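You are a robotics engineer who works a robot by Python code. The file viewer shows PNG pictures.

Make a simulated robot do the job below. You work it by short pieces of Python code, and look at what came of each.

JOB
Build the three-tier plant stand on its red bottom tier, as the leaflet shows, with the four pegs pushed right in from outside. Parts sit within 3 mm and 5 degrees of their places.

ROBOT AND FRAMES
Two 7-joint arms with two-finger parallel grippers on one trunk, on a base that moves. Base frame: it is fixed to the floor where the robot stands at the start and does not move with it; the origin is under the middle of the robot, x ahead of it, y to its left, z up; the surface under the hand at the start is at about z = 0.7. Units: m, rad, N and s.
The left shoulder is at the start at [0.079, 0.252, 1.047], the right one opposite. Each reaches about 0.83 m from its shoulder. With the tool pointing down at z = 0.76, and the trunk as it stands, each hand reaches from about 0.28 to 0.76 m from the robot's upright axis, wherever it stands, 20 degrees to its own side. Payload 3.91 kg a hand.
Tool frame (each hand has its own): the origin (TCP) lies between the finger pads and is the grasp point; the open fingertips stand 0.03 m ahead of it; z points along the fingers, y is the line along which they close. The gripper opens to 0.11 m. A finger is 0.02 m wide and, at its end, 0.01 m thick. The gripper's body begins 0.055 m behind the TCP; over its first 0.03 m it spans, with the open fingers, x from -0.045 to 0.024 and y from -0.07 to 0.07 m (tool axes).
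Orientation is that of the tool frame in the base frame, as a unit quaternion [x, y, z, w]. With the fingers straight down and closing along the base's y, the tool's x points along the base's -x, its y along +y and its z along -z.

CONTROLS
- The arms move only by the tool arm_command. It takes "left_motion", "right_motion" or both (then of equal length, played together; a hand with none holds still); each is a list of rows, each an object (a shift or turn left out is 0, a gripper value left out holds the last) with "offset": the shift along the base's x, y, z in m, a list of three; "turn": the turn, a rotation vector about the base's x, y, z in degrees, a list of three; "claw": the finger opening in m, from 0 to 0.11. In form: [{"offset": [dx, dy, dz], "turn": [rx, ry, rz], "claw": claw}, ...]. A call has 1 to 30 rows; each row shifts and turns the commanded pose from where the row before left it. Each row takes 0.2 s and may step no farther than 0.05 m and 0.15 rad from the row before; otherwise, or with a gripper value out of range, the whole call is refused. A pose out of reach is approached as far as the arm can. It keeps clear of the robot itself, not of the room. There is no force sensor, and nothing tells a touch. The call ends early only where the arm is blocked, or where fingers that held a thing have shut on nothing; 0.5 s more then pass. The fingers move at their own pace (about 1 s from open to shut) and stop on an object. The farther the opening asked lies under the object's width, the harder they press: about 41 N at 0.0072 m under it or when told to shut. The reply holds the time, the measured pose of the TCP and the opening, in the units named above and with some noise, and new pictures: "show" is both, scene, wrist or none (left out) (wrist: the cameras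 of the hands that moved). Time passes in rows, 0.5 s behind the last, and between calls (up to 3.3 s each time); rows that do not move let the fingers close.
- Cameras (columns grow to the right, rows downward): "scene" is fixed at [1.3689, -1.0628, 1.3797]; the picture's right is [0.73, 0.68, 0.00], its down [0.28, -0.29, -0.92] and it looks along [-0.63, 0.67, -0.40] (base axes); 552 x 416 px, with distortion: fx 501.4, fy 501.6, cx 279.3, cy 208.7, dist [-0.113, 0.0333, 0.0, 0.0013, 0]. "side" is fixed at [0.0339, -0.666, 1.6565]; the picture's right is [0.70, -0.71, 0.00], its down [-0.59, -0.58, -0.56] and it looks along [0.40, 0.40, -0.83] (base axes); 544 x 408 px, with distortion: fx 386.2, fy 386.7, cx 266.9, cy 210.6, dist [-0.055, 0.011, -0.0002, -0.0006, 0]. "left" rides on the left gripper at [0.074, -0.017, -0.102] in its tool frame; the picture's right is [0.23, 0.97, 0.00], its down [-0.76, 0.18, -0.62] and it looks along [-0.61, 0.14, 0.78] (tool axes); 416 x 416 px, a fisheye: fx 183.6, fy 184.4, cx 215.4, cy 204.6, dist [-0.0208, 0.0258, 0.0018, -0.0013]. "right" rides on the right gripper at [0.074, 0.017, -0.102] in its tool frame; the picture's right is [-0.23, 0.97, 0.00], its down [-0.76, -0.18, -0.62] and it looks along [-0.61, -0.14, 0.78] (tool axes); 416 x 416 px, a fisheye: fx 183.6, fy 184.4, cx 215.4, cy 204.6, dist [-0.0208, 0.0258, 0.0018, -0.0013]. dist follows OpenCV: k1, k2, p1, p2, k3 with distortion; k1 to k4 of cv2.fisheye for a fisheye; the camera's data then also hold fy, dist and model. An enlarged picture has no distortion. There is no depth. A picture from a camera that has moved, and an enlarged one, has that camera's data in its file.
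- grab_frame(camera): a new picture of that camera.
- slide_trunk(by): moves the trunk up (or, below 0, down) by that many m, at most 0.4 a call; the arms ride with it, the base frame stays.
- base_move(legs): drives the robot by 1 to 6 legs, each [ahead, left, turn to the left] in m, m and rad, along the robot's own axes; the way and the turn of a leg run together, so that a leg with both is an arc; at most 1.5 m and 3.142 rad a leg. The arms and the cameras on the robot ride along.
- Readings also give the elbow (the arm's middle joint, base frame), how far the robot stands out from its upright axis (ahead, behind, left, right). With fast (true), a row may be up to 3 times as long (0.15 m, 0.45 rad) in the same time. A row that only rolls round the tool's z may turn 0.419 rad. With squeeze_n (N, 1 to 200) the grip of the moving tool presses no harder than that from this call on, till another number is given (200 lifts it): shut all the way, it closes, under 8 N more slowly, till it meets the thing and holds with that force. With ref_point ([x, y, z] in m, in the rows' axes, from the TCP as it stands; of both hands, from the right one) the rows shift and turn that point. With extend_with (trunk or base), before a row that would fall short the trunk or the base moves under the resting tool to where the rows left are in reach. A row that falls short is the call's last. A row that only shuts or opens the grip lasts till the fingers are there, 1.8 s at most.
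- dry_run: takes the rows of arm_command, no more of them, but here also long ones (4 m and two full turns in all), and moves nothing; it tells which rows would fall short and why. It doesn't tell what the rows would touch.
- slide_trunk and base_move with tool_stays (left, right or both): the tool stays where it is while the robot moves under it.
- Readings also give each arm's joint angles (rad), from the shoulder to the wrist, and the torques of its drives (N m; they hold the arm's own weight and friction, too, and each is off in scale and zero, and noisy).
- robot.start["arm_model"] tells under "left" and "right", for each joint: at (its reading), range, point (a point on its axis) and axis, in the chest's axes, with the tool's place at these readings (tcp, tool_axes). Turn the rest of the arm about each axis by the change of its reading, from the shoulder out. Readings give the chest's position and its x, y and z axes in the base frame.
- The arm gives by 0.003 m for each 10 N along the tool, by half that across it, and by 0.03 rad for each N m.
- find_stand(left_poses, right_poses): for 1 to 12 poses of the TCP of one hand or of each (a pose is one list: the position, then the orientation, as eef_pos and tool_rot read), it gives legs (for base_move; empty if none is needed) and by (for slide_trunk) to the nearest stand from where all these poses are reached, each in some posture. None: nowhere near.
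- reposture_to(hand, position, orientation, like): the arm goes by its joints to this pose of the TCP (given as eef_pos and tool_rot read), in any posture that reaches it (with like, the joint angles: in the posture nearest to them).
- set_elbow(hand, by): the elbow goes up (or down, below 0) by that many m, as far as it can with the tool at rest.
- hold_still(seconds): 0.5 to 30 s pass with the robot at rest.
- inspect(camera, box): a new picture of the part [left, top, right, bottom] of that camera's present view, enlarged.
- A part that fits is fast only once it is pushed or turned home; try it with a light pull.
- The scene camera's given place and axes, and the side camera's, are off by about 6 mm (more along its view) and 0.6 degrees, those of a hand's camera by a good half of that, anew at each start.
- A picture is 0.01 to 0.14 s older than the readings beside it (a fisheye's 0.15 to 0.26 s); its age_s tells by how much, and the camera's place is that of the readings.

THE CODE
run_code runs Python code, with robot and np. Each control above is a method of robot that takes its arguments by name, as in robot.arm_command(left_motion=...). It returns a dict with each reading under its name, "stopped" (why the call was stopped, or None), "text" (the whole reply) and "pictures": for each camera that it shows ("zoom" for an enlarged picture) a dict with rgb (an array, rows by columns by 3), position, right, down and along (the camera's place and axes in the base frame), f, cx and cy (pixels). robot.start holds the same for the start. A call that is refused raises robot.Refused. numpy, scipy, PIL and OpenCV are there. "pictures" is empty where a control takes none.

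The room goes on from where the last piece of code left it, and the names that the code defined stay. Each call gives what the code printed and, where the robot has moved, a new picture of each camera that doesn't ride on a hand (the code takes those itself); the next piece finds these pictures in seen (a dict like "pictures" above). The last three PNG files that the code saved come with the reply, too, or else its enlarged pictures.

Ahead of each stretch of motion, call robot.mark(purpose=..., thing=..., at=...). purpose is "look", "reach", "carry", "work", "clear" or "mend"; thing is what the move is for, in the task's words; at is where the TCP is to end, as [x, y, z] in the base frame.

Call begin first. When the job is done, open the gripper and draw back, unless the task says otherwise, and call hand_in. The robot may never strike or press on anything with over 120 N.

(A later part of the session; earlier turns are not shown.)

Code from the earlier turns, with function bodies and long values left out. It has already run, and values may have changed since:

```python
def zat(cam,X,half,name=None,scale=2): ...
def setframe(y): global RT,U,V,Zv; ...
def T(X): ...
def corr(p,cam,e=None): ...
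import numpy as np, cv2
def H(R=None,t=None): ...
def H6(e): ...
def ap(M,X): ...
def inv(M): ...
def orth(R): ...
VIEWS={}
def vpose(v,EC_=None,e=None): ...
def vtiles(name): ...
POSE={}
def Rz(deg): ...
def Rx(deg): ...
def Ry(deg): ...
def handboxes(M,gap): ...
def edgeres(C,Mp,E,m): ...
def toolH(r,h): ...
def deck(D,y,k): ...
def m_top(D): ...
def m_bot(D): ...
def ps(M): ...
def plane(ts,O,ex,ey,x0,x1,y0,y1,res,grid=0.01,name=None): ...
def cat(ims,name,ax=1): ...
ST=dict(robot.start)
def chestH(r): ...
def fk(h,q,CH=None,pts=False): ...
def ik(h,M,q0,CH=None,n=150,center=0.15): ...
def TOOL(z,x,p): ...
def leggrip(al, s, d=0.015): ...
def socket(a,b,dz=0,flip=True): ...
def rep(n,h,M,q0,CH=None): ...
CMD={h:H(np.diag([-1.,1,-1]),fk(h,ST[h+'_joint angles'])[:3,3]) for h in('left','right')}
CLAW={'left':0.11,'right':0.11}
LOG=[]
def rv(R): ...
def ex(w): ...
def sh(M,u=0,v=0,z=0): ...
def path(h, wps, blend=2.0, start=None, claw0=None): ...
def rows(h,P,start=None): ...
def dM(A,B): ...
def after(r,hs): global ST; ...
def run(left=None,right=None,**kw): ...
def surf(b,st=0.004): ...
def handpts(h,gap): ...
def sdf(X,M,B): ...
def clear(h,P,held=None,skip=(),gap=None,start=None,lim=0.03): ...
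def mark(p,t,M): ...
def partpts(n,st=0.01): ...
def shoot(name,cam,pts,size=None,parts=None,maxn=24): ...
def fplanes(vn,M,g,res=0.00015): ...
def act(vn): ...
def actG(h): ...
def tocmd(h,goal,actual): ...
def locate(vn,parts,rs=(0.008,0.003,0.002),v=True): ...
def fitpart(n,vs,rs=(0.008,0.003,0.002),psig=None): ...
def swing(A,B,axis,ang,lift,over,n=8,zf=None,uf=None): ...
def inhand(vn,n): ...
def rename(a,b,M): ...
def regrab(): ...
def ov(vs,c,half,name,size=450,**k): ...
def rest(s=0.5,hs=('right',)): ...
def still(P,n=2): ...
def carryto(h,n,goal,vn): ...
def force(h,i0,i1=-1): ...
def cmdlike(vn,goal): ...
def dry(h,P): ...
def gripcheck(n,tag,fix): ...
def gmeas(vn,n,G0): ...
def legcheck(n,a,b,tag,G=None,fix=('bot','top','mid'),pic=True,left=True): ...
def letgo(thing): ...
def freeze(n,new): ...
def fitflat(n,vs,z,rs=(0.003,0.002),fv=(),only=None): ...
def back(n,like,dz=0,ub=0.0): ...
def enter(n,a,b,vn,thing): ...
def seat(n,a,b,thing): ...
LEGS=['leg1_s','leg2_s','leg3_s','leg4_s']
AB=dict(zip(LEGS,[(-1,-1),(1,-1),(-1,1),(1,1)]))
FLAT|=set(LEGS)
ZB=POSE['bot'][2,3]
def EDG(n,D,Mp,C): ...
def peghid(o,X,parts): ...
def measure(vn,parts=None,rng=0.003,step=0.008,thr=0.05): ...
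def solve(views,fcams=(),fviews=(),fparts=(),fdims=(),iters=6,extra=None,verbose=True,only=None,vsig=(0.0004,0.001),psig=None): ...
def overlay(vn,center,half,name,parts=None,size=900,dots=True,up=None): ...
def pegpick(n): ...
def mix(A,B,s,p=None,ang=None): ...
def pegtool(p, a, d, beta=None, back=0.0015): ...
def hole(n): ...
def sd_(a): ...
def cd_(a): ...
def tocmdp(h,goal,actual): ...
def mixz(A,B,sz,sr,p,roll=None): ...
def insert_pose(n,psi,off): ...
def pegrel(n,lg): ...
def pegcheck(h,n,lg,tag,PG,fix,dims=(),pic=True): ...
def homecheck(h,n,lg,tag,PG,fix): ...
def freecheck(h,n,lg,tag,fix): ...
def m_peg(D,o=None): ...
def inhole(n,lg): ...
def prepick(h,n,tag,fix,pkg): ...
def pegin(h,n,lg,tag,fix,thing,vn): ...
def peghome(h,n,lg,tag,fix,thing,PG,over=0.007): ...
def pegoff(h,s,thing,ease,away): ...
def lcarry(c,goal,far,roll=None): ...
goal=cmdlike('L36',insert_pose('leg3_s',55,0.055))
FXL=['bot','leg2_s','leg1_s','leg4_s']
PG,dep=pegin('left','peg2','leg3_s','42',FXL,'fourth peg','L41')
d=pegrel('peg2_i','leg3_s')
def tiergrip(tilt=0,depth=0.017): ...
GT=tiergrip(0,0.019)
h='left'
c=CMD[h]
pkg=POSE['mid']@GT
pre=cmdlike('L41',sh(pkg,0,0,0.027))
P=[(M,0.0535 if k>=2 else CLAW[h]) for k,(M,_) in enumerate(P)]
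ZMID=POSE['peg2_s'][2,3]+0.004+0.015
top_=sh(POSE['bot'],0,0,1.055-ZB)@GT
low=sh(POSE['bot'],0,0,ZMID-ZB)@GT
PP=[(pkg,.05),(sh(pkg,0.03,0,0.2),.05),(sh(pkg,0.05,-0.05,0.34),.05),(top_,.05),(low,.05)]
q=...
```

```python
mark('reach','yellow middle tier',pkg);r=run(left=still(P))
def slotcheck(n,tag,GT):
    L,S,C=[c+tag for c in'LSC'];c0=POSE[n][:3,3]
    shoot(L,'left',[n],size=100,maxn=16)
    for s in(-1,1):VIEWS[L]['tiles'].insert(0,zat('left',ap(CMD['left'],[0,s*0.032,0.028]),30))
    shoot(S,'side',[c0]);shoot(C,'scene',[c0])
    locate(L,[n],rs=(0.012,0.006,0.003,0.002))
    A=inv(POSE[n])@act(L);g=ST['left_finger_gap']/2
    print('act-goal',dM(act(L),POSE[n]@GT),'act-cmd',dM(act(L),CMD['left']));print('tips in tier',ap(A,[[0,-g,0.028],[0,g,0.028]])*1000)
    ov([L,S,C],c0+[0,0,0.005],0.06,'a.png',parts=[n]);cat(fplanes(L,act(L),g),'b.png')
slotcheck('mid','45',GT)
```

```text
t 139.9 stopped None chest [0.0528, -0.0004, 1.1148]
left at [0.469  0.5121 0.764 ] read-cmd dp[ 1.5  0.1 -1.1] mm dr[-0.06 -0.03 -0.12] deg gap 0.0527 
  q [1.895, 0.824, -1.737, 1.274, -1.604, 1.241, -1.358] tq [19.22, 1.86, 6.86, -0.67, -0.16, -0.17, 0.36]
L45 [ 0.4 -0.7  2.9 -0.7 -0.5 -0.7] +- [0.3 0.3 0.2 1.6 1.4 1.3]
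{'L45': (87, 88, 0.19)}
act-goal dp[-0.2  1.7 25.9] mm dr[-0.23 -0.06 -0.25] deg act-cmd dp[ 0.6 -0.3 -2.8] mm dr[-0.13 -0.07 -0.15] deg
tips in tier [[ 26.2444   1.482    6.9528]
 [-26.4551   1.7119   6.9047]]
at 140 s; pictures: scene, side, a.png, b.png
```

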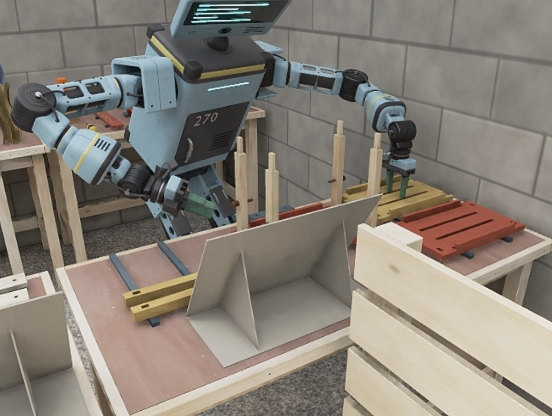

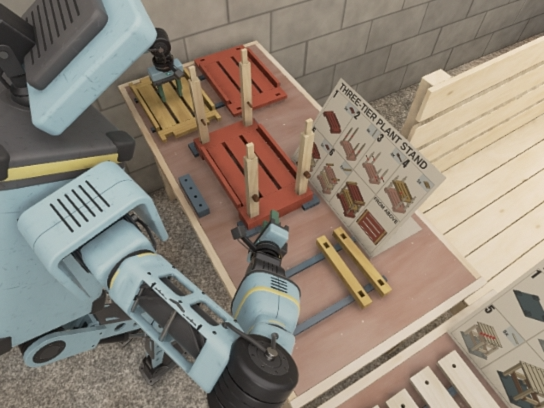

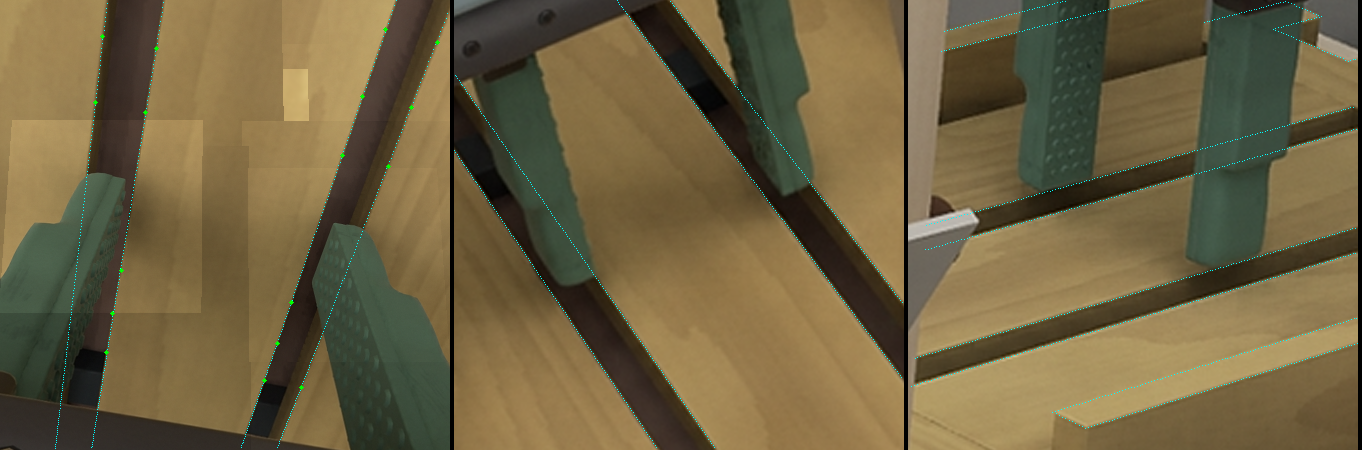

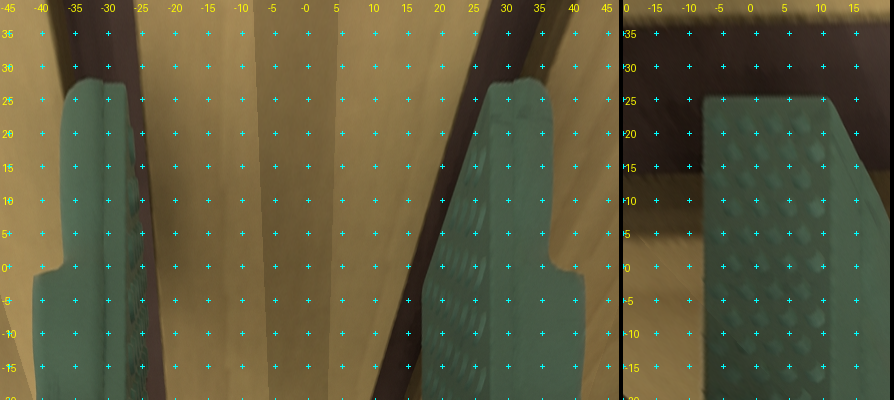

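```python
def slotin(n,vn,GT,thing):
    g=tocmdp('left',POSE[n]@GT,act(vn));g0=sh(g,0,0,0.014);z0=LOG[-1]['G']['left'][2,3]-CMD['left'][2,3]
    mark('reach',thing,g);r=run(left=path('left',[(g0,0.005)],blend=0))
    e=LOG[-1]['G']['left'][2,3]-CMD['left'][2,3]-z0;print('short by',e,force('left',-2))
    if e>0.0025 or r['stopped']: return False
    r=run(left=still(path('left',[(g,0.007)],blend=0),1)+[(g,0.0)]);print('short by',LOG[-1]['G']['left'][2,3]-CMD['left'][2,3]-z0,force('left',-3));return True
ok=slotin('mid','L45',GT,'yellow middle tier')
rename('mid','mid_g',POSE['mid']);FLAT.add('mid_g')
shoot('S46a','side',['mid_g']);shoot('C46a','scene',['mid_g']);fitpart('mid_g',['S46a','C46a'],rs=(0.004,0.002));print(dM(POSE['mid_g'],POSE['mid']))
slotcheck('mid_g','46',GT)
```

```text
t 140.9 stopped None chest [0.0528, -0.0004, 1.1147]
left at [0.4689 0.5111 0.7507] read-cmd dp[ 1.3  0.8 -2.5] mm dr[-0.06 -0.03 -0.12] deg gap 0.0527 
  q [1.873, 0.812, -1.738, 1.255, -1.609, 1.218, -1.361] tq [19.14, 1.4, 6.57, -0.78, -0.12, -0.17, 0.33]
short by -0.0011714824915985966 [ 0.  -0.2 -0.5]
t 142.2 stopped None chest [0.0528, -0.0004, 1.1148]
left at [0.4681 0.5094 0.7379] read-cmd dp[ 0.4 -0.9 -1.3] mm dr[-0.06 -0.03 -0.12] deg gap 0.0517 
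  q [1.85, 0.798, -1.738, 1.23, -1.614, 1.197, -1.368] tq [19.4, 1.89, 6.61, -0.82, -0.11, -0.12, 0.37]
short by -0.0017714824915985306 [-0.3 -0.1  0.1]
mid_g T[0.4685 0.51   0.7274] rot[0.   0.   0.95] +- [0.1 0.1 0.1 0.4]
{'S46a': (171, 178, 0.26), 'C46a': (141, 145, 0.3)}
dp[ 0.3  0.1 -0. ] mm dr[0.   0.   0.01] deg
L46 [ 2.4  0.1  0.7 -0.8 -1.3  0.1] +- [0.5 1.5 1.2 2.4 1.6 1.9]
{'L46': (57, 57, 0.25)}
act-goal dp[-0.4  0.5  0.4] mm dr[-0.18 -0.1  -0.23] deg act-cmd dp[ 0.5  0.3 -2.4] mm dr[-0.08 -0.11 -0.12] deg
tips in tier [[ 25.5218   0.3513 -18.5218]
 [-26.1778   0.5595 -18.606 ]]
at 142 s; pictures: scene, side, a.png, b.png
```

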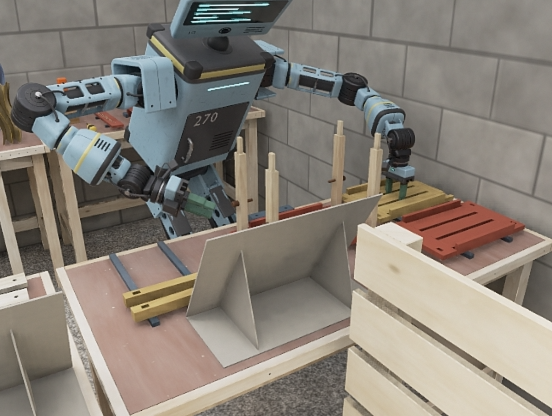

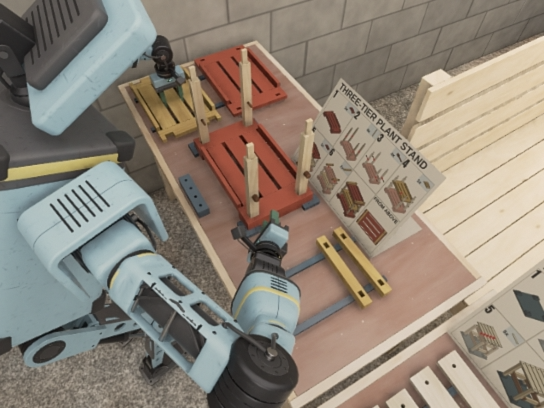

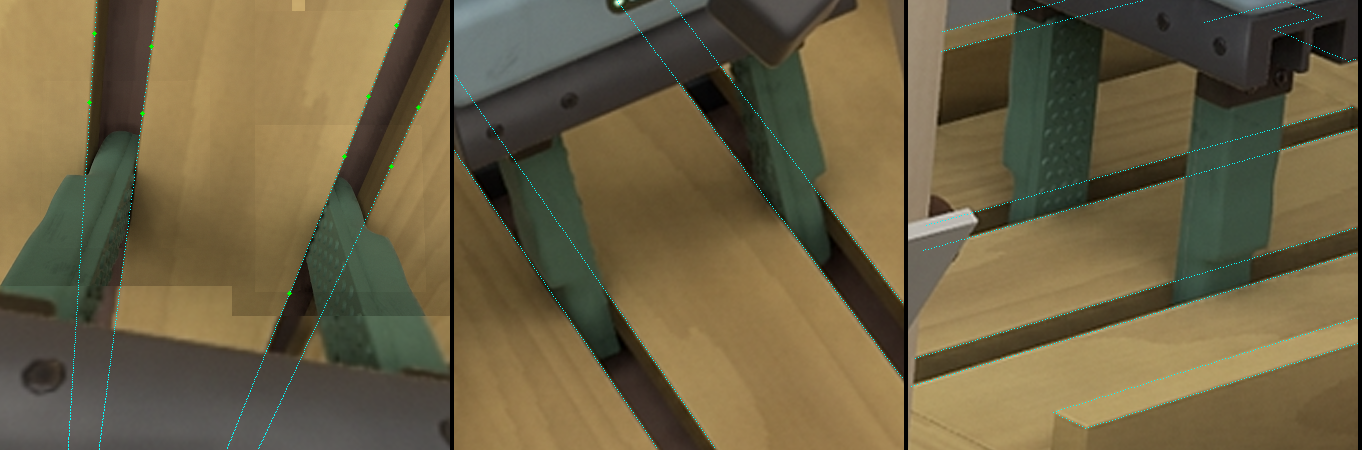

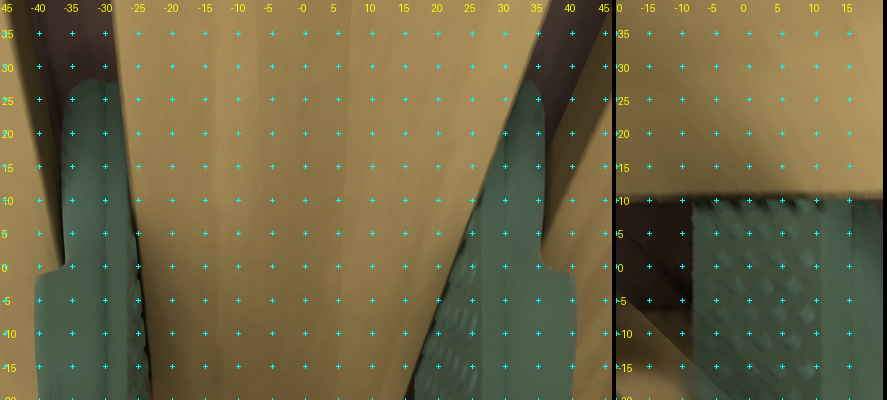

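```python
h='left';c=CMD[h];GM=inv(POSE['mid_g'])@act('L46')
def stand():
    Pm=np.array([ap(POSE[n],[0,0,0.29]) for n in LEGS]);c=Pm.mean(0);d=(Pm[2]+Pm[3]-Pm[0]-Pm[1]);y=np.arctan2(-T(d)[0],T(d)[1])
    return H(RT@Rz(np.degrees(y)),[c[0],c[1],0])
SD=stand();print(ps(SD),ps(POSE['bot']))
goal=cmdlike('L46',sh(SD,0,0,1.058)@GM)
P=path(h,[(sh(c,0,0,0.03),0.02),(sh(c,0.02,0,0.25),0.045),(mix(c,goal,0.2,T(c[:3,3])+[0.04,-0.025,0.36]),0.045),(sh(goal,0,0.01,0.028),0.045),(goal,0.012)],blend=3)
ok=dry(h,P);clear(h,P,held=('mid',inv(GM)),skip=['mid_g'],gap=0.052,lim=0.06)
```

```text
T[0.558  0.0798 0.    ] rot[0.   0.   0.12] T[0.5578 0.0792 0.7455] rot[0.   0.   0.09]
24 rows: every row is in reach
clear: {'fing-table': (11, 0), 'held-table': (16, 0), 'held-leg2_s': (23, 23), 'held-leg1_s': (23, 23), 'held-leg4_s': (23, 23), 'held-leg3_s': (24, 23), 'held-top': (44, 1), 'fing-leg3_s': (47, 15)} ik 0.22 0.0
at 142 s; pictures: scene, side
```

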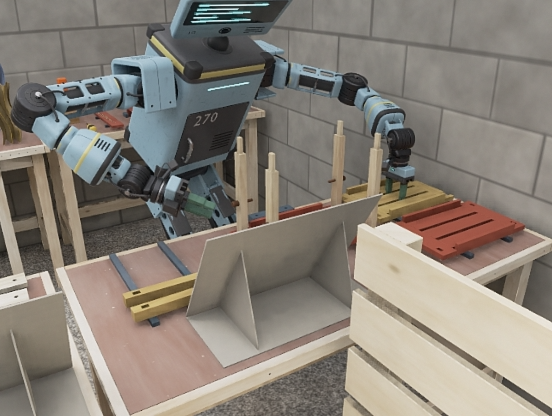

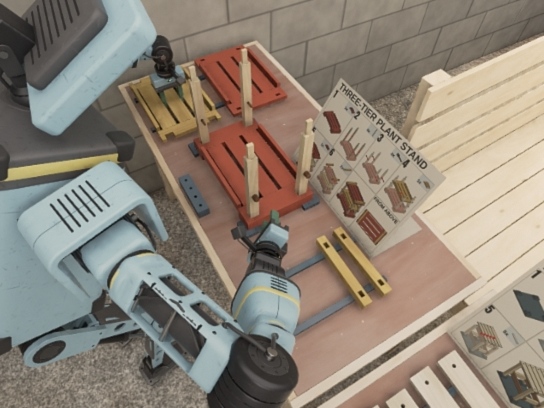

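```python
mark('carry','yellow middle tier',goal);r=run(left=path(h,[(sh(c,0,0,0.03),0.015)],blend=1));print(force('left',-2))
rename('mid_g','mid_l',actG('left')@inv(GM))
shoot('S47','side',['mid_l']);shoot('C47','scene',['mid_l']);fitpart('mid_l',['S47','C47']);print(dM(POSE['mid_l'],POSE['mid_g']))
assert np.degrees(np.arccos(POSE['mid_l'][2,2]))<1 and POSE['mid_l'][2,3]>0.75
P=path(h,[(sh(c,0.02,0,0.25),0.045),(mix(c,goal,0.2,T(c[:3,3])+[0.04,-0.025,0.36]),0.045),(sh(goal,0,0.01,0.028),0.045),(goal,0.012)],blend=3)
assert dry(h,P);r=run(left=still(P));print(r['left_elbow'],T(r['left_elbow']))
def tiercheck(n,tag,GM,legs=True,hand=False,rs=(0.012,0.005,0.002)):
    S,C,R=[c+tag for c in'SCR'];POSE[n]=actG('left')@inv(GM);vs=[S,C]
    for l in LEGS:freeze(l,l+'_'+tag);FLAT.discard(l)
    shoot(S,'side',[n]+LEGS);shoot(C,'scene',[n]+LEGS)
    if hand: shoot(R,'right',[n,'bot']+LEGS,size=90);locate(R,['bot'],rs=(0.012,0.006,0.003,0.002));vs.append(R)
    fitpart(n,vs,rs=rs)
    if legs:fitpart(LEGS,vs,rs=(0.008,0.003,0.002),psig=(0.0005,0.02))
    print('to stand',dM(POSE[n],SD),'act-cmd',dM(POSE[n]@GM,CMD['left']))
    for l in LEGS:print(l,'tenon in tier, off its place, mm',np.round((ap(inv(POSE[n]),ap(POSE[l],[0,0,0.3108]))-[AB[l][0]*0.08,AB[l][1]*0.165,0])*1000,1))
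    ov([S,C],POSE[n][:3,3],0.24,'a.png',size=680,parts=[n]+LEGS,dots=False)
rename('mid_l','mid_h',POSE['mid_l']);tiercheck('mid_h','48',GM)
```

```text
t 143.3 stopped None chest [0.0532, -0.0002, 1.1147]
left at [0.4698 0.5097 0.7688] read-cmd dp[ 2.2 -0.6 -0.4] mm dr[-0.15  0.04 -0.12] deg gap 0.0517 
  q [1.922, 0.824, -1.763, 1.285, -1.587, 1.239, -1.349] tq [21.57, 0.77, 8.33, -1.14, -0.09, -0.21, 0.32]
[ 0.6 -0.3  4.3]
mid_l T[0.4696 0.5094 0.7578] rot[-0.01  0.01  0.96] +- [0.1 0.1 0.1 0.3 0.6 0.4]
{'S47': (182, 184, 0.26), 'C47': (165, 166, 0.33)}
dp[ 1.  -0.7 30.4] mm dr[-0.01  0.01  0.01] deg
22 rows: every row is in reach
t 148.1 stopped None chest [0.0531, -0.0004, 1.1147]
left at [0.5577 0.0817 1.0693] read-cmd dp[ 0.5  1.6 -0.5] mm dr[ 0.08  0.15 -0.02] deg gap 0.0517 
  q [2.395, -0.133, -1.578, 0.887, -1.299, 1.728, -0.794] tq [23.15, 3.37, 6.82, -2.86, -0.08, -0.09, 0.31]
[0.3832, 0.1763, 1.2023] [0.324  0.27   1.2023]
mid_h T[0.5568 0.0808 1.0585] rot[0.21 0.18 0.28] +- [0.1 0.1 0.  0.2 0.4 0.4]
{'S48': (205, 206, 0.19), 'C48': (221, 240, 0.55)}
leg1_s T[ 0.4784 -0.0853  0.7128] rot[   0.     -0.   -179.73] +- [0.2 0.2 0.1 0.7 0.7 5.3]
leg2_s T[ 0.6383 -0.0853  0.7127] rot[  -0.04    0.01 -179.49] +- [0.3 0.2 0.1 0.9 1.1 5.8]
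leg3_s T[0.4781 0.2447 0.7128] rot[  -0.08    0.02 -179.97] +- [0.2 0.2 0.2 1.5 1.  7.3]
leg4_s T[0.6374 0.2451 0.7127] rot[  0.03   0.04 179.43] +- [ 0.3  0.4  0.5  5.1  3.2 10.3]
{'S48': (182, 186, 0.2), 'C48': (192, 207, 0.3)}
to stand dp[  -1.2    1.  1058.5] mm dr[0.21 0.18 0.17] deg act-cmd dp[-0.7  1.2 -1.9] mm dr[0.14 0.08 0.05] deg
leg1_s tenon in tier, off its place, mm [  0.9  -0.8 -34.5]
leg2_s tenon in tier, off its place, mm [  0.8  -1.8 -34.1]
leg3_s tenon in tier, off its place, mm [  2.1  -1.3 -35.8]
leg4_s tenon in tier, off its place, mm [  1.3  -1.1 -35.3]
at 148 s; pictures: scene, side, a.png
```

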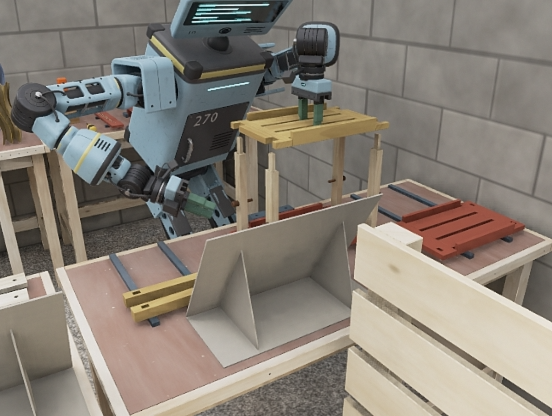

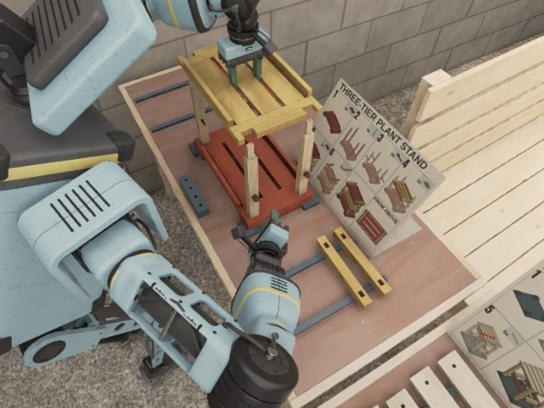

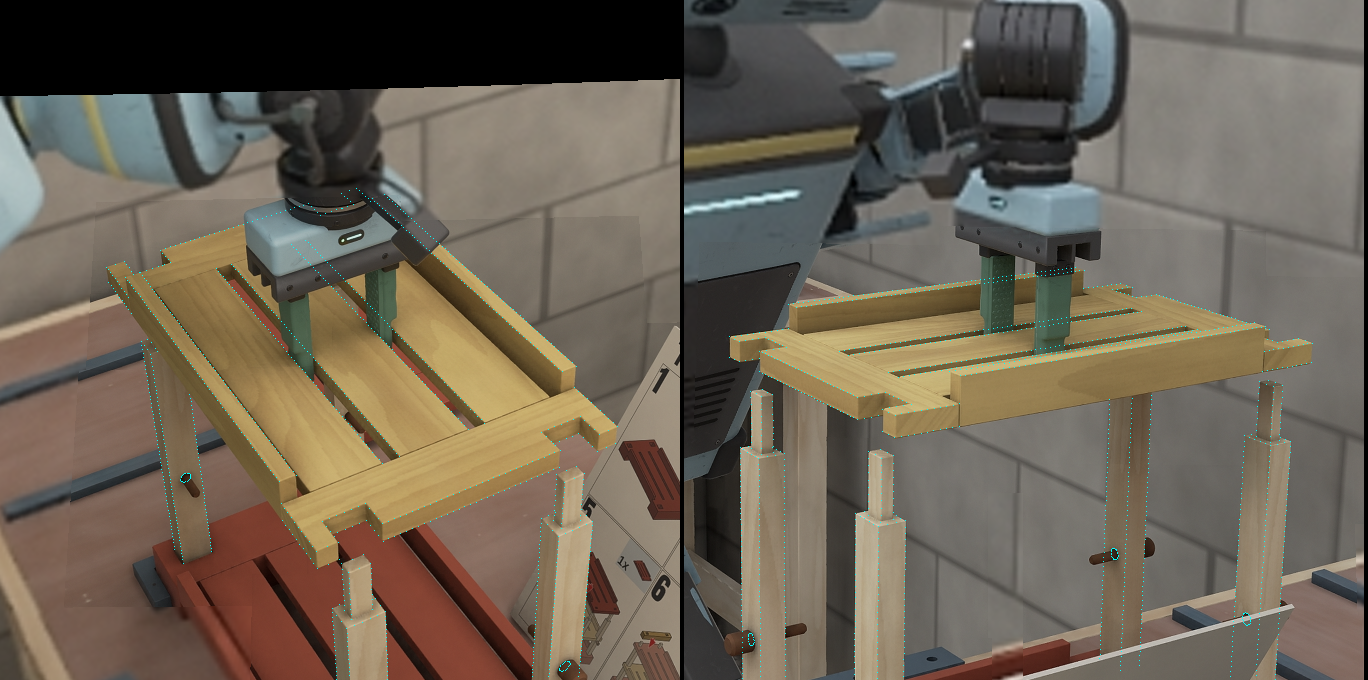

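```python
SD=stand()
def tierto(n,z,GM,rot=1.0):
    A=POSE[n]@GM;B=sh(SD,0,0,z)@GM;w=rv(B[:3,:3]@A[:3,:3].T)*rot
    return H(ex(w)@CMD['left'][:3,:3],CMD['left'][:3,3]+B[:3,3]-A[:3,3])
g=tierto('mid_h',1.0015,GM,0.7)
mark('carry','yellow middle tier',g);r=run(left=still(path(h,[(g,0.014)],blend=1.5)));print(force('left',-2),T(r['left_elbow']))
rename('mid_h','mid_i',POSE['mid_h']);tiercheck('mid_i','49',GM)
```

```text
t 150.1 stopped None chest [0.0532, -0.0004, 1.1147]
left at [0.5583 0.08   1.0106] read-cmd dp[ 0.   1.  -2.2] mm dr[-0.05 -0.09  0.25] deg gap 0.0517 
  q [2.304, -0.098, -1.62, 0.99, -1.351, 1.627, -0.745] tq [23.98, 2.16, 7.62, -2.53, -0.03, -0.15, 0.33]
[-0.2 -0.8  1.7] [0.3284 0.2841 1.1741]
mid_i T[0.5584 0.0795 0.9995] rot[-0.04 -0.2   0.28] +- [0.1 0.1 0.  0.3 0.4 0.4]
{'S49': (195, 196, 0.25), 'C49': (214, 218, 0.54)}
leg1_s T[ 0.4784 -0.0852  0.7129] rot[  -0.01   -0.   -179.73] +- [0.2 0.2 0.2 0.7 0.7 5.2]
leg2_s T[ 0.6383 -0.0852  0.7127] rot[   0.01    0.04 -179.34] +- [0.3 0.2 0.1 0.9 1.1 5.8]
leg3_s T[0.478  0.2445 0.7129] rot[  -0.02   -0.02 -179.81] +- [0.2 0.2 0.2 1.3 0.9 8.3]
leg4_s T[0.6372 0.2449 0.7125] rot[  0.09   0.01 179.56] +- [0.3 0.4 0.2 1.9 1.3 9. ]
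{'S49': (189, 202, 0.22), 'C49': (169, 182, 0.31)}
to stand dp[  0.4  -0.2 999.5] mm dr[-0.04 -0.2   0.15] deg act-cmd dp[-0.3  1.  -3.9] mm dr[ 0.03 -0.18  0.15] deg
leg1_s tenon in tier, off its place, mm [-0.7  0.7 24.3]
leg2_s tenon in tier, off its place, mm [-1.  -0.1 23.6]
leg3_s tenon in tier, off its place, mm [ 0.6  0.3 24.6]
leg4_s tenon in tier, off its place, mm [-0.3  0.6 23.6]
at 150 s; pictures: scene, side, a.png
```

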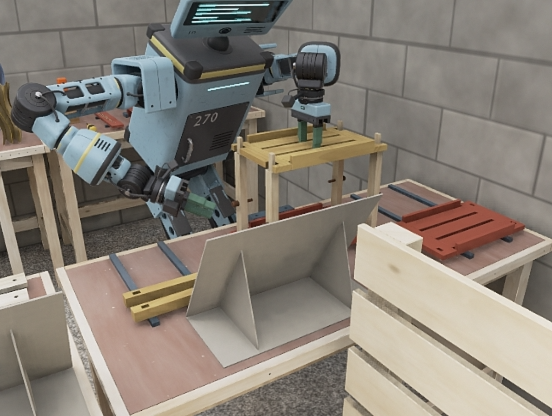

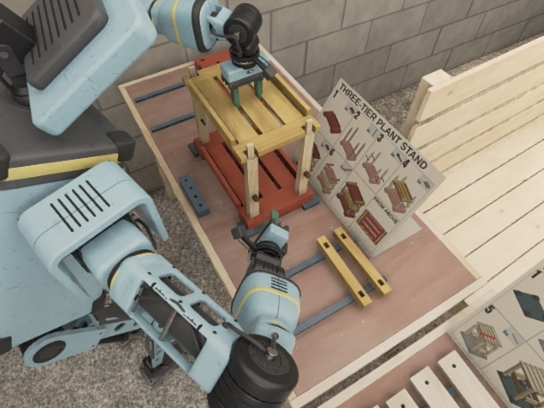

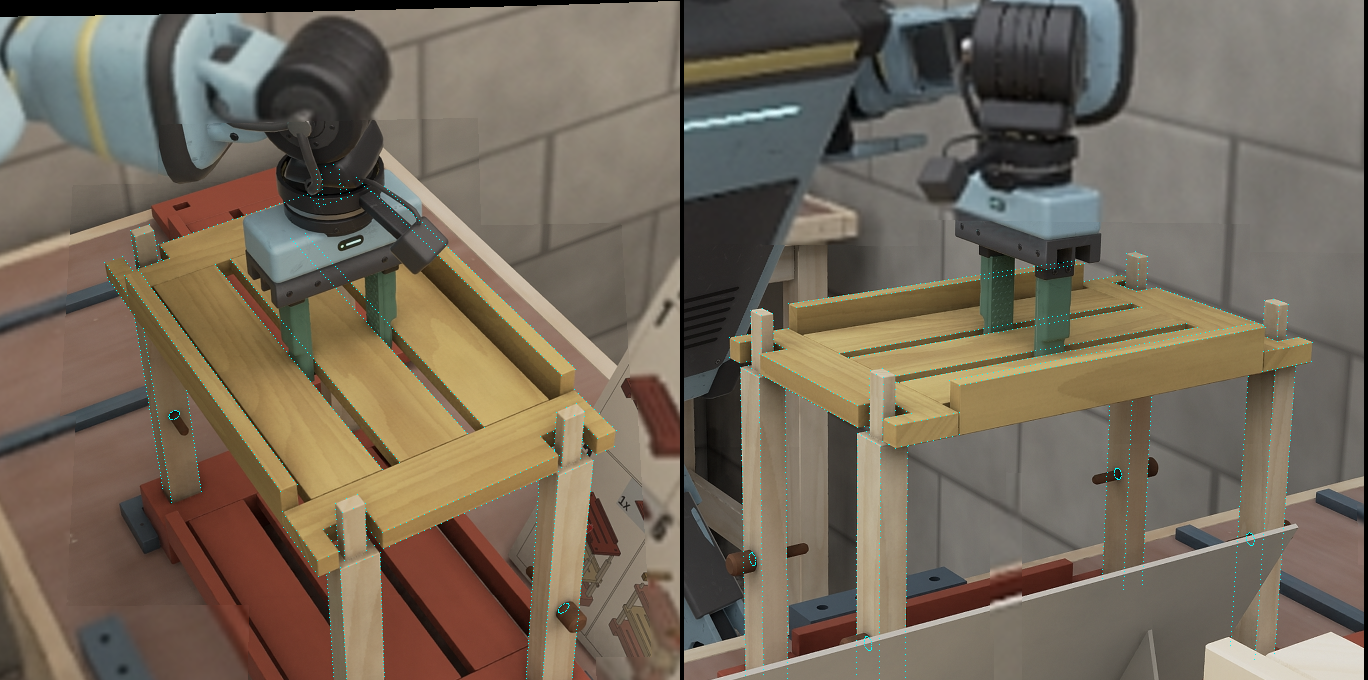

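```python
g=tierto('mid_i',0.9905,GM,0.8)
mark('carry','yellow middle tier',g);r=run(left=still([(sh(g,0,0,0.0075),0.0)]+path(h,[(g,0.004)],blend=0,start=sh(g,0,0,0.0075))));print(force('left',-2),T(r['left_elbow']))
rename('mid_i','mid_j',POSE['mid_i']);tiercheck('mid_j','50',GM)
```

```text
t 151.3 stopped None chest [0.0532, -0.0005, 1.1147]
left at [0.5582 0.0793 1.002 ] read-cmd dp[ 0.3  0.  -1.8] mm dr[0.1  0.18 0.36] deg gap 0.0517 
  q [2.29, -0.101, -1.627, 0.984, -1.354, 1.621, -0.75] tq [23.59, 1.39, 7.34, -2.69, -0.15, -0.07, 0.27]
[ 0.1  0.4 -0.9] [0.3261 0.2863 1.1707]
mid_j T[0.5586 0.0797 0.9905] rot[0.17 0.34 0.23] +- [0.1 0.1 0.  0.3 0.5 0.4]
{'S50': (199, 202, 0.18), 'C50': (206, 209, 0.52)}
leg1_s T[ 0.4784 -0.0852  0.7125] rot[   0.01   -0.01 -179.71] +- [0.2 0.2 0.2 0.7 0.7 5.1]
leg2_s T[ 0.6382 -0.0853  0.7125] rot[   0.02   -0.04 -179.4 ] +- [0.3 0.2 0.1 0.9 1.1 5.7]
leg3_s T[0.478  0.2446 0.7129] rot[  -0.06   -0.01 -179.78] +- [0.2 0.2 0.2 1.3 0.9 8.5]
leg4_s T[0.6373 0.245  0.7129] rot[ -0.22  -0.22 179.46] +- [0.3 0.4 0.2 1.8 1.3 9.5]
{'S50': (195, 203, 0.2), 'C50': (174, 182, 0.28)}
to stand dp[  0.6   0.  990.5] mm dr[0.17 0.34 0.1 ] deg act-cmd dp[ 0.3  1.  -3.9] mm dr[0.21 0.2  0.22] deg
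leg1_s tenon in tier, off its place, mm [-1.   0.5 32.8]
leg2_s tenon in tier, off its place, mm [-1.  -0.2 33.8]
leg3_s tenon in tier, off its place, mm [-0.  -0.1 32.3]
leg4_s tenon in tier, off its place, mm [ 0.4 -1.1 33.2]
at 151 s; pictures: scene, side, a.png
```

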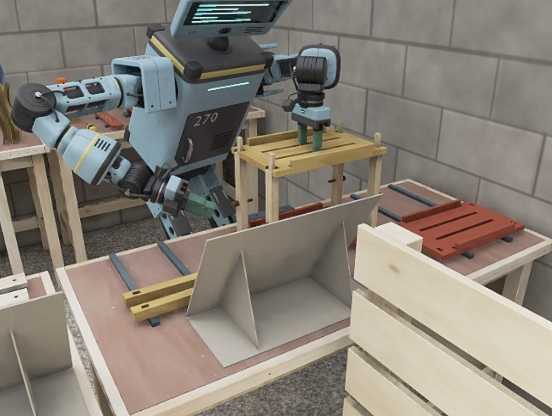

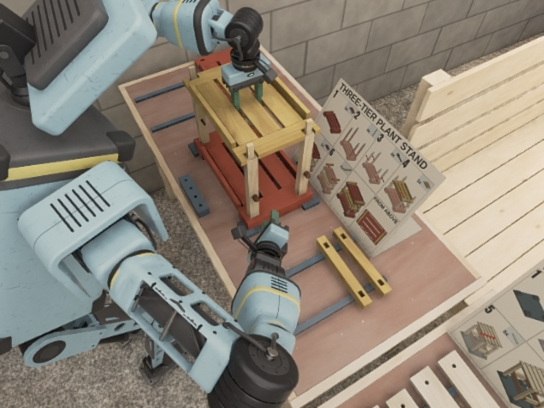

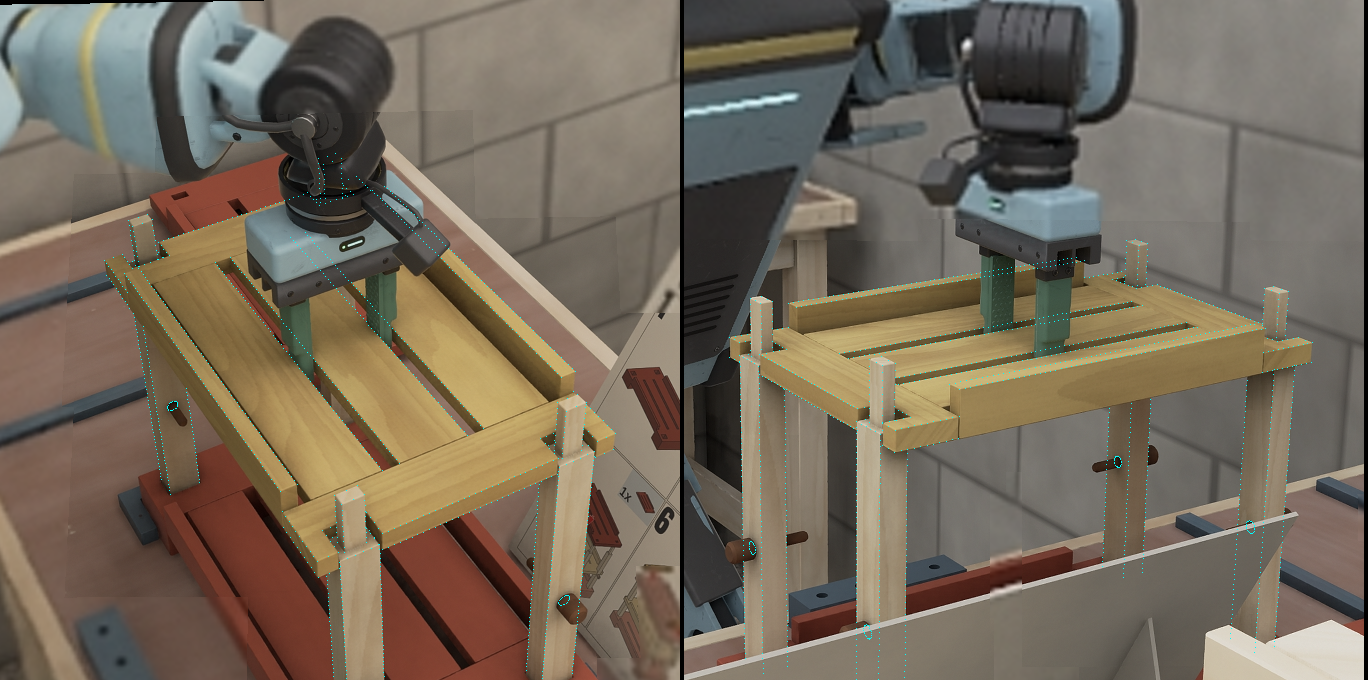

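```python
Tt,Pj,AXj=fk('left',ST['left_joint angles'],None,True)
wr=Pj[5];ax=AXj[4];print(T(wr),T(ax),T(Pj[3]))
for z in(0.9905,0.92,0.8605):
    M=sh(CMD['left'],0,0,z-0.9905);q,e,mg,J=ik('left',M,ST['left_joint angles'],center=0.0);_,J,A_=fk('left',q,None,True)
    tp=ap(POSE['leg3_s'],[0,0,0.311])-J[5];al=tp@A_[4];print(z,'along',round(al,3),'perp',T(tp-al*A_[4]),round(np.linalg.norm(tp-al*A_[4]),3),'elbow',T(J[3]))
ims=[]
for cam in('side','scene'):
    z=corr(zat(cam,wr+ax*0.12,70),cam);w=wr+ax*0.12-z['position'];n=np.cross(w,ax);n/=np.linalg.norm(n);print(cam,T(n))
    ims.append(plane([z],wr,ax,n,-0.06,0.32,-0.12,0.12,0.0006,0.02))
cat(ims,'a.png')
```

```text
[0.56   0.0794 1.1917] [-0.6807  0.7309 -0.0494] [0.3296 0.2839 1.1701]
0.9905 along 0.184 perp [ 0.044   0.0291 -0.1604] 0.169 elbow [0.3292 0.286  1.1715]
0.92 along 0.171 perp [ 0.0319  0.0358 -0.1089] 0.119 elbow [0.334  0.292  1.1357]
0.8605 along 0.169 perp [ 0.0298  0.038  -0.0638] 0.08 elbow [0.3356 0.2902 1.1041]
side [0.3502 0.3839 0.8544]
scene [ 0.3608  0.2758 -0.891 ]
at 151 s; pictures: a.png
```

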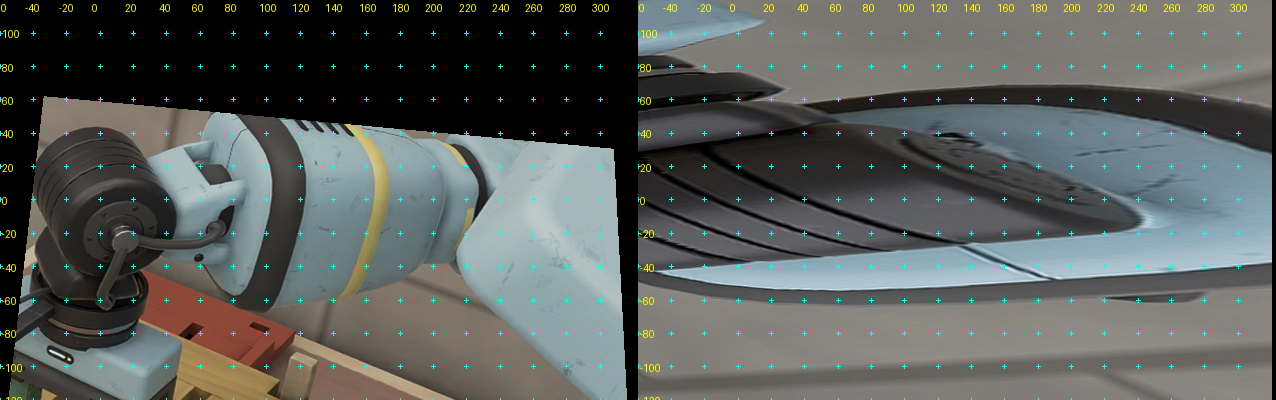

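```python
g=tierto('mid_j',0.871,GM,0.7)
mark('carry','yellow middle tier',g);r=run(left=still(path(h,[(g,0.018)],blend=2)));print(force('left',-2),T(r['left_elbow']))
def foredist(l='leg3_s',h='left'):
    _,J,A_=fk(h,ST[h+'_joint angles'],None,True);tp=ap(POSE[l],[0,0,0.311])-J[5];al=tp@A_[4];print('forearm along',round(al,3),'perp',round(np.linalg.norm(tp-al*A_[4]),3))
foredist()
rename('mid_j','mid_k',POSE['mid_j']);tiercheck('mid_k','51',GM)
```

```text
t 153.6 stopped None chest [0.0532, -0.0005, 1.1147]
left at [0.5569 0.0807 0.8828] read-cmd dp[-0.4  1.4 -1.5] mm dr[0.1  0.08 0.27] deg gap 0.0517 
  q [2.108, -0.08, -1.724, 1.051, -1.473, 1.442, -0.714] tq [24.08, 0.48, 7.72, -1.91, 0.01, -0.06, 0.28]
[-0.8 -0.7  1.1] [0.3327 0.2927 1.1035]
forearm along 0.168 perp 0.084
mid_k T[0.5577 0.081  0.8726] rot[-0.04 -0.13  0.14] +- [0.1 0.1 0.  0.3 0.6 0.5]
{'S51': (162, 166, 0.17), 'C51': (169, 169, 0.43)}
leg1_s T[ 0.4783 -0.0852  0.7125] rot[   0.02   -0.04 -179.65] +- [0.2 0.2 0.1 0.8 0.7 5.4]
leg2_s T[ 0.6383 -0.0854  0.7125] rot[   0.05    0.   -179.42] +- [0.3 0.2 0.1 0.9 1.  5.8]
leg3_s T[0.4782 0.2448 0.7124] rot[  0.24   0.05 179.7 ] +- [0.3 0.4 0.2 1.7 1.3 8.1]
leg4_s T[0.6372 0.2451 0.7125] rot[  0.29  -0.04 179.89] +- [0.3 0.4 0.1 1.6 1.1 9.6]
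{'S51': (166, 182, 0.23), 'C51': (204, 212, 0.36)}
to stand dp[ -0.3   1.3 872.6] mm dr[-0.04 -0.13  0.01] deg act-cmd dp[-0.   2.3 -2.3] mm dr[ 0.11 -0.03  0.2 ] deg
leg1_s tenon in tier, off its place, mm [  0.8  -1.1 150.8]
leg2_s tenon in tier, off its place, mm [  0.5  -1.4 150.4]
leg3_s tenon in tier, off its place, mm [  1.    0.2 150.9]
leg4_s tenon in tier, off its place, mm [  0.5   0.3 150.7]
at 154 s; pictures: scene, side, a.png
```

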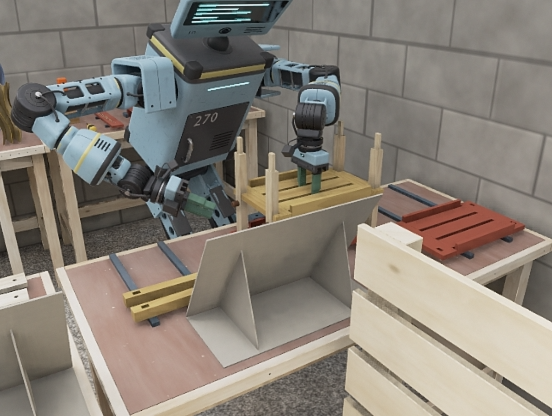

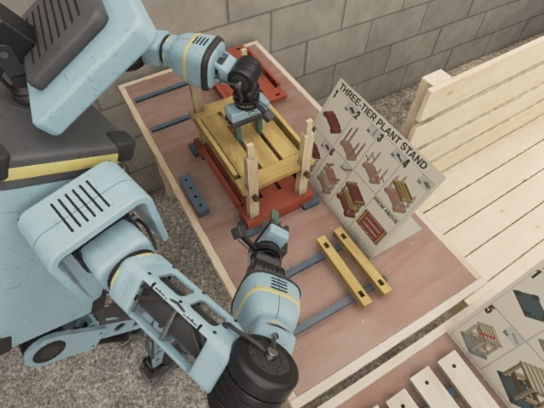

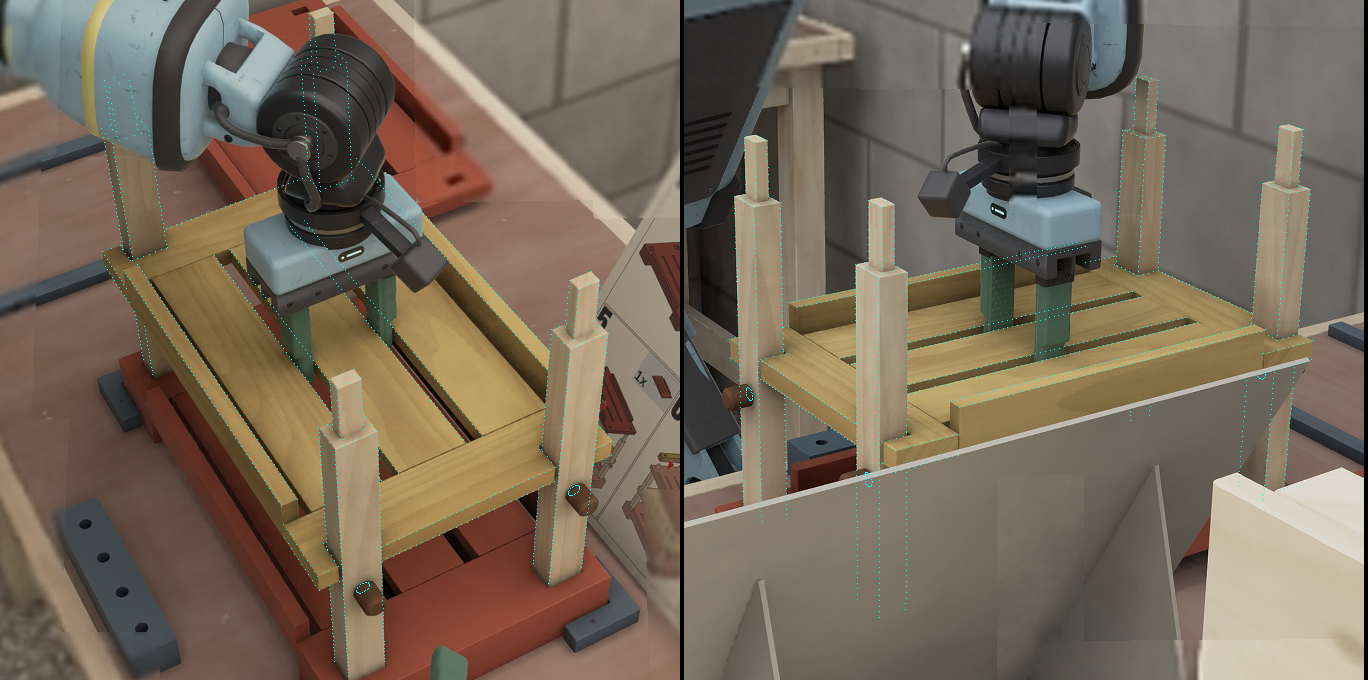

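```python
g=sh(tierto('mid_k',0.858,GM,0.0),0,-0.0002,0)
mark('carry','yellow middle tier',g);r=run(left=still(path(h,[(g,0.005)],blend=1),1));print(force('left',-2));foredist()
rename('mid_k','mid_s',POSE['mid_k']);tiercheck('mid_s','52',GM)
```

```text
t 154.7 stopped None chest [0.0527, -0.0004, 1.1148]
left at [0.5574 0.0786 0.8724] read-cmd dp[-0.3  0.9  2.7] mm dr[0.26 0.1  0.27] deg gap 0.0517 
  q [2.087, -0.093, -1.733, 1.031, -1.482, 1.428, -0.717] tq [19.99, -1.08, 6.15, -1.46, 0.0, -0.23, 0.36]
[ 0.5 -1.1 -7.8]
forearm along 0.172 perp 0.08
mid_s T[0.5577 0.0782 0.8607] rot[-0.03 -0.07  0.14] +- [0.1 0.1 0.1 0.3 0.6 0.5]
{'S52': (171, 175, 0.17), 'C52': (156, 158, 0.37)}
leg1_s T[ 0.4784 -0.0854  0.7126] rot[  -0.34   -0.01 -179.63] +- [0.2 0.2 0.1 0.7 0.7 5.4]
leg2_s T[ 0.6382 -0.0855  0.7126] rot[  -0.15   -0.02 -179.51] +- [0.3 0.2 0.1 0.9 1.1 5.7]
leg3_s T[0.4781 0.2447 0.7124] rot[ -0.09   0.   179.51] +- [0.3 0.4 0.2 1.7 1.3 8.1]
leg4_s T[0.6371 0.2448 0.7125] rot[  -0.05   -0.04 -179.96] +- [0.3 0.4 0.1 1.6 1.1 9.2]
{'S52': (172, 179, 0.21), 'C52': (209, 216, 0.36)}
to stand dp[ -0.3  -1.5 860.7] mm dr[-0.03 -0.07  0.01] deg act-cmd dp[-0.3  1.1  0.4] mm dr[0.13 0.02 0.19] deg
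leg1_s tenon in tier, off its place, mm [  0.6  -0.3 162.7]
leg2_s tenon in tier, off its place, mm [  0.5   0.2 162.5]
leg3_s tenon in tier, off its place, mm [  1.    1.2 162.7]
leg4_s tenon in tier, off its place, mm [  0.3   1.  162.6]
at 155 s; pictures: scene, side, a.png
```

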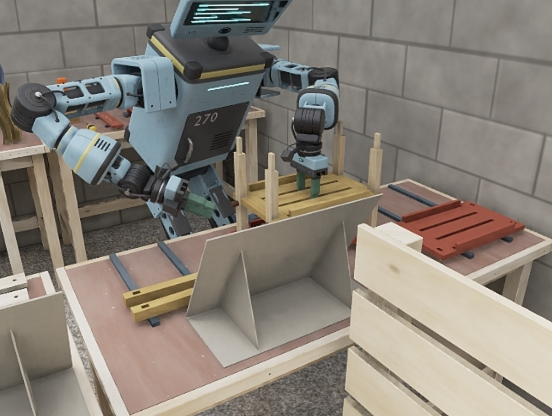

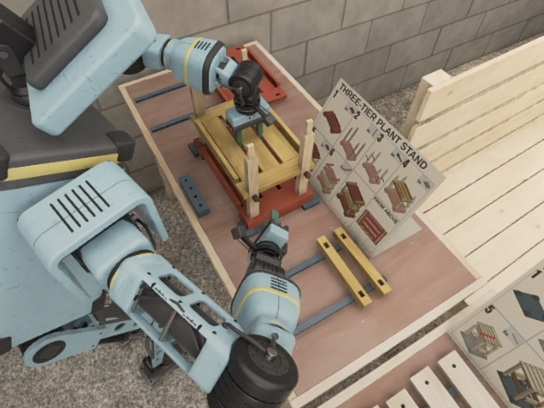

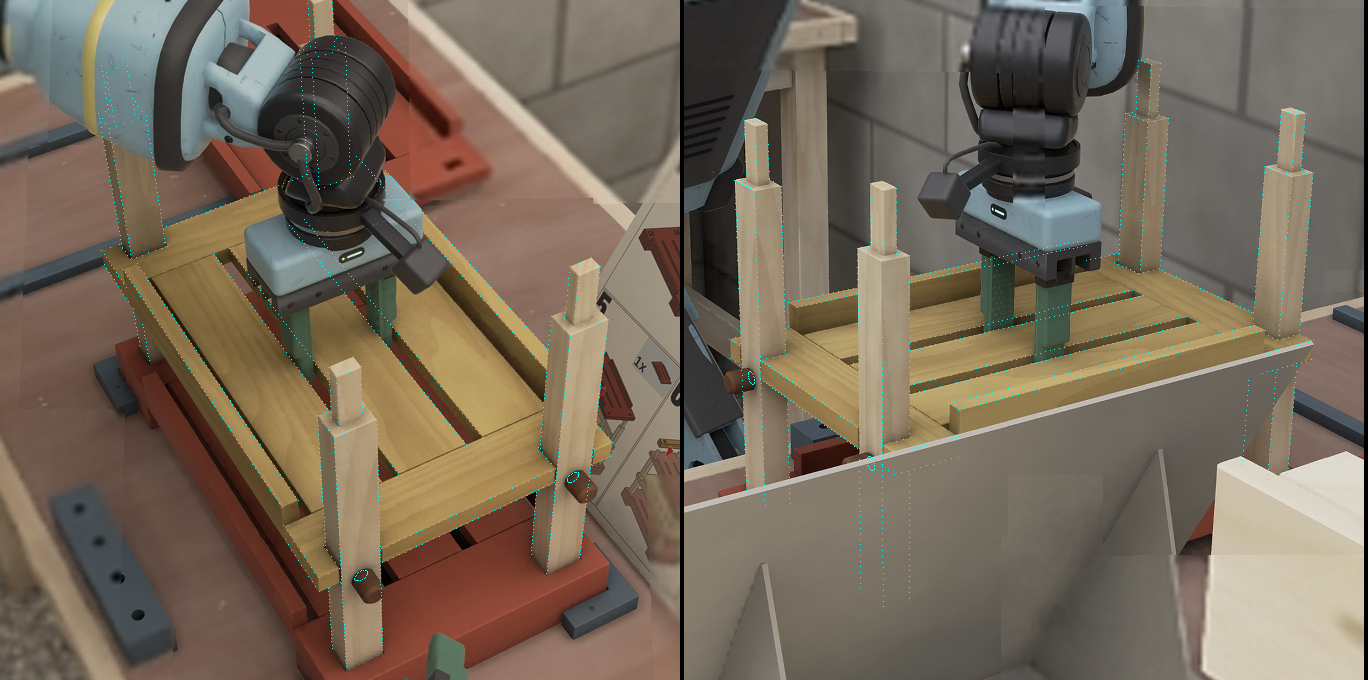

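```python
g=sh(CMD['left'],0.0002,0.0008,0.004)
mark('mend','yellow middle tier',g);r=run(left=still([(g,0.0)]));print(force('left',-3))
rename('mid_s','mid_t',POSE['mid_s']);tiercheck('mid_t','53',GM,rs=(0.008,0.003,0.002))
```

```text
t 155.5 stopped None chest [0.0531, -0.0004, 1.1147]
left at [0.5584 0.0772 0.8716] read-cmd dp[ 0.5 -1.3 -2.1] mm dr[0.19 0.01 0.27] deg gap 0.0517 
  q [2.089, -0.091, -1.733, 1.038, -1.484, 1.428, -0.714] tq [23.44, 0.01, 7.42, -1.35, -0.15, -0.26, 0.29]
[ 1.1 -0.6 -1.8]
mid_t T[0.5576 0.0782 0.8615] rot[-0.01 -0.13  0.17] +- [0.1 0.1 0.1 0.3 0.6 0.5]
{'S53': (170, 175, 0.16), 'C53': (158, 159, 0.39)}
leg1_s T[ 0.4784 -0.0854  0.7126] rot[  -0.36   -0.03 -179.64] +- [0.2 0.2 0.1 0.7 0.7 5.4]
leg2_s T[ 0.6384 -0.0855  0.7126] rot[  -0.16    0.   -179.41] +- [0.3 0.2 0.1 0.9 1.1 5.8]
leg3_s T[0.4781 0.2447 0.7124] rot[ -0.09   0.07 179.49] +- [0.3 0.4 0.2 1.7 1.3 8. ]
leg4_s T[0.6371 0.2447 0.7125] rot[   0.03   -0.05 -179.9 ] +- [0.3 0.4 0.1 1.6 1.1 9.9]
{'S53': (171, 179, 0.25), 'C53': (207, 215, 0.36)}
to stand dp[ -0.4  -1.5 861.5] mm dr[-0.01 -0.13  0.04] deg act-cmd dp[-0.6  0.2 -2.8] mm dr[ 0.14 -0.03  0.22] deg
leg1_s tenon in tier, off its place, mm [  0.8  -0.3 162. ]
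leg2_s tenon in tier, off its place, mm [  0.6   0.2 161.7]
leg3_s tenon in tier, off its place, mm [  0.9   1.2 161.9]
leg4_s tenon in tier, off its place, mm [  0.6   1.5 161.6]
at 156 s; pictures: scene, side, a.png
```

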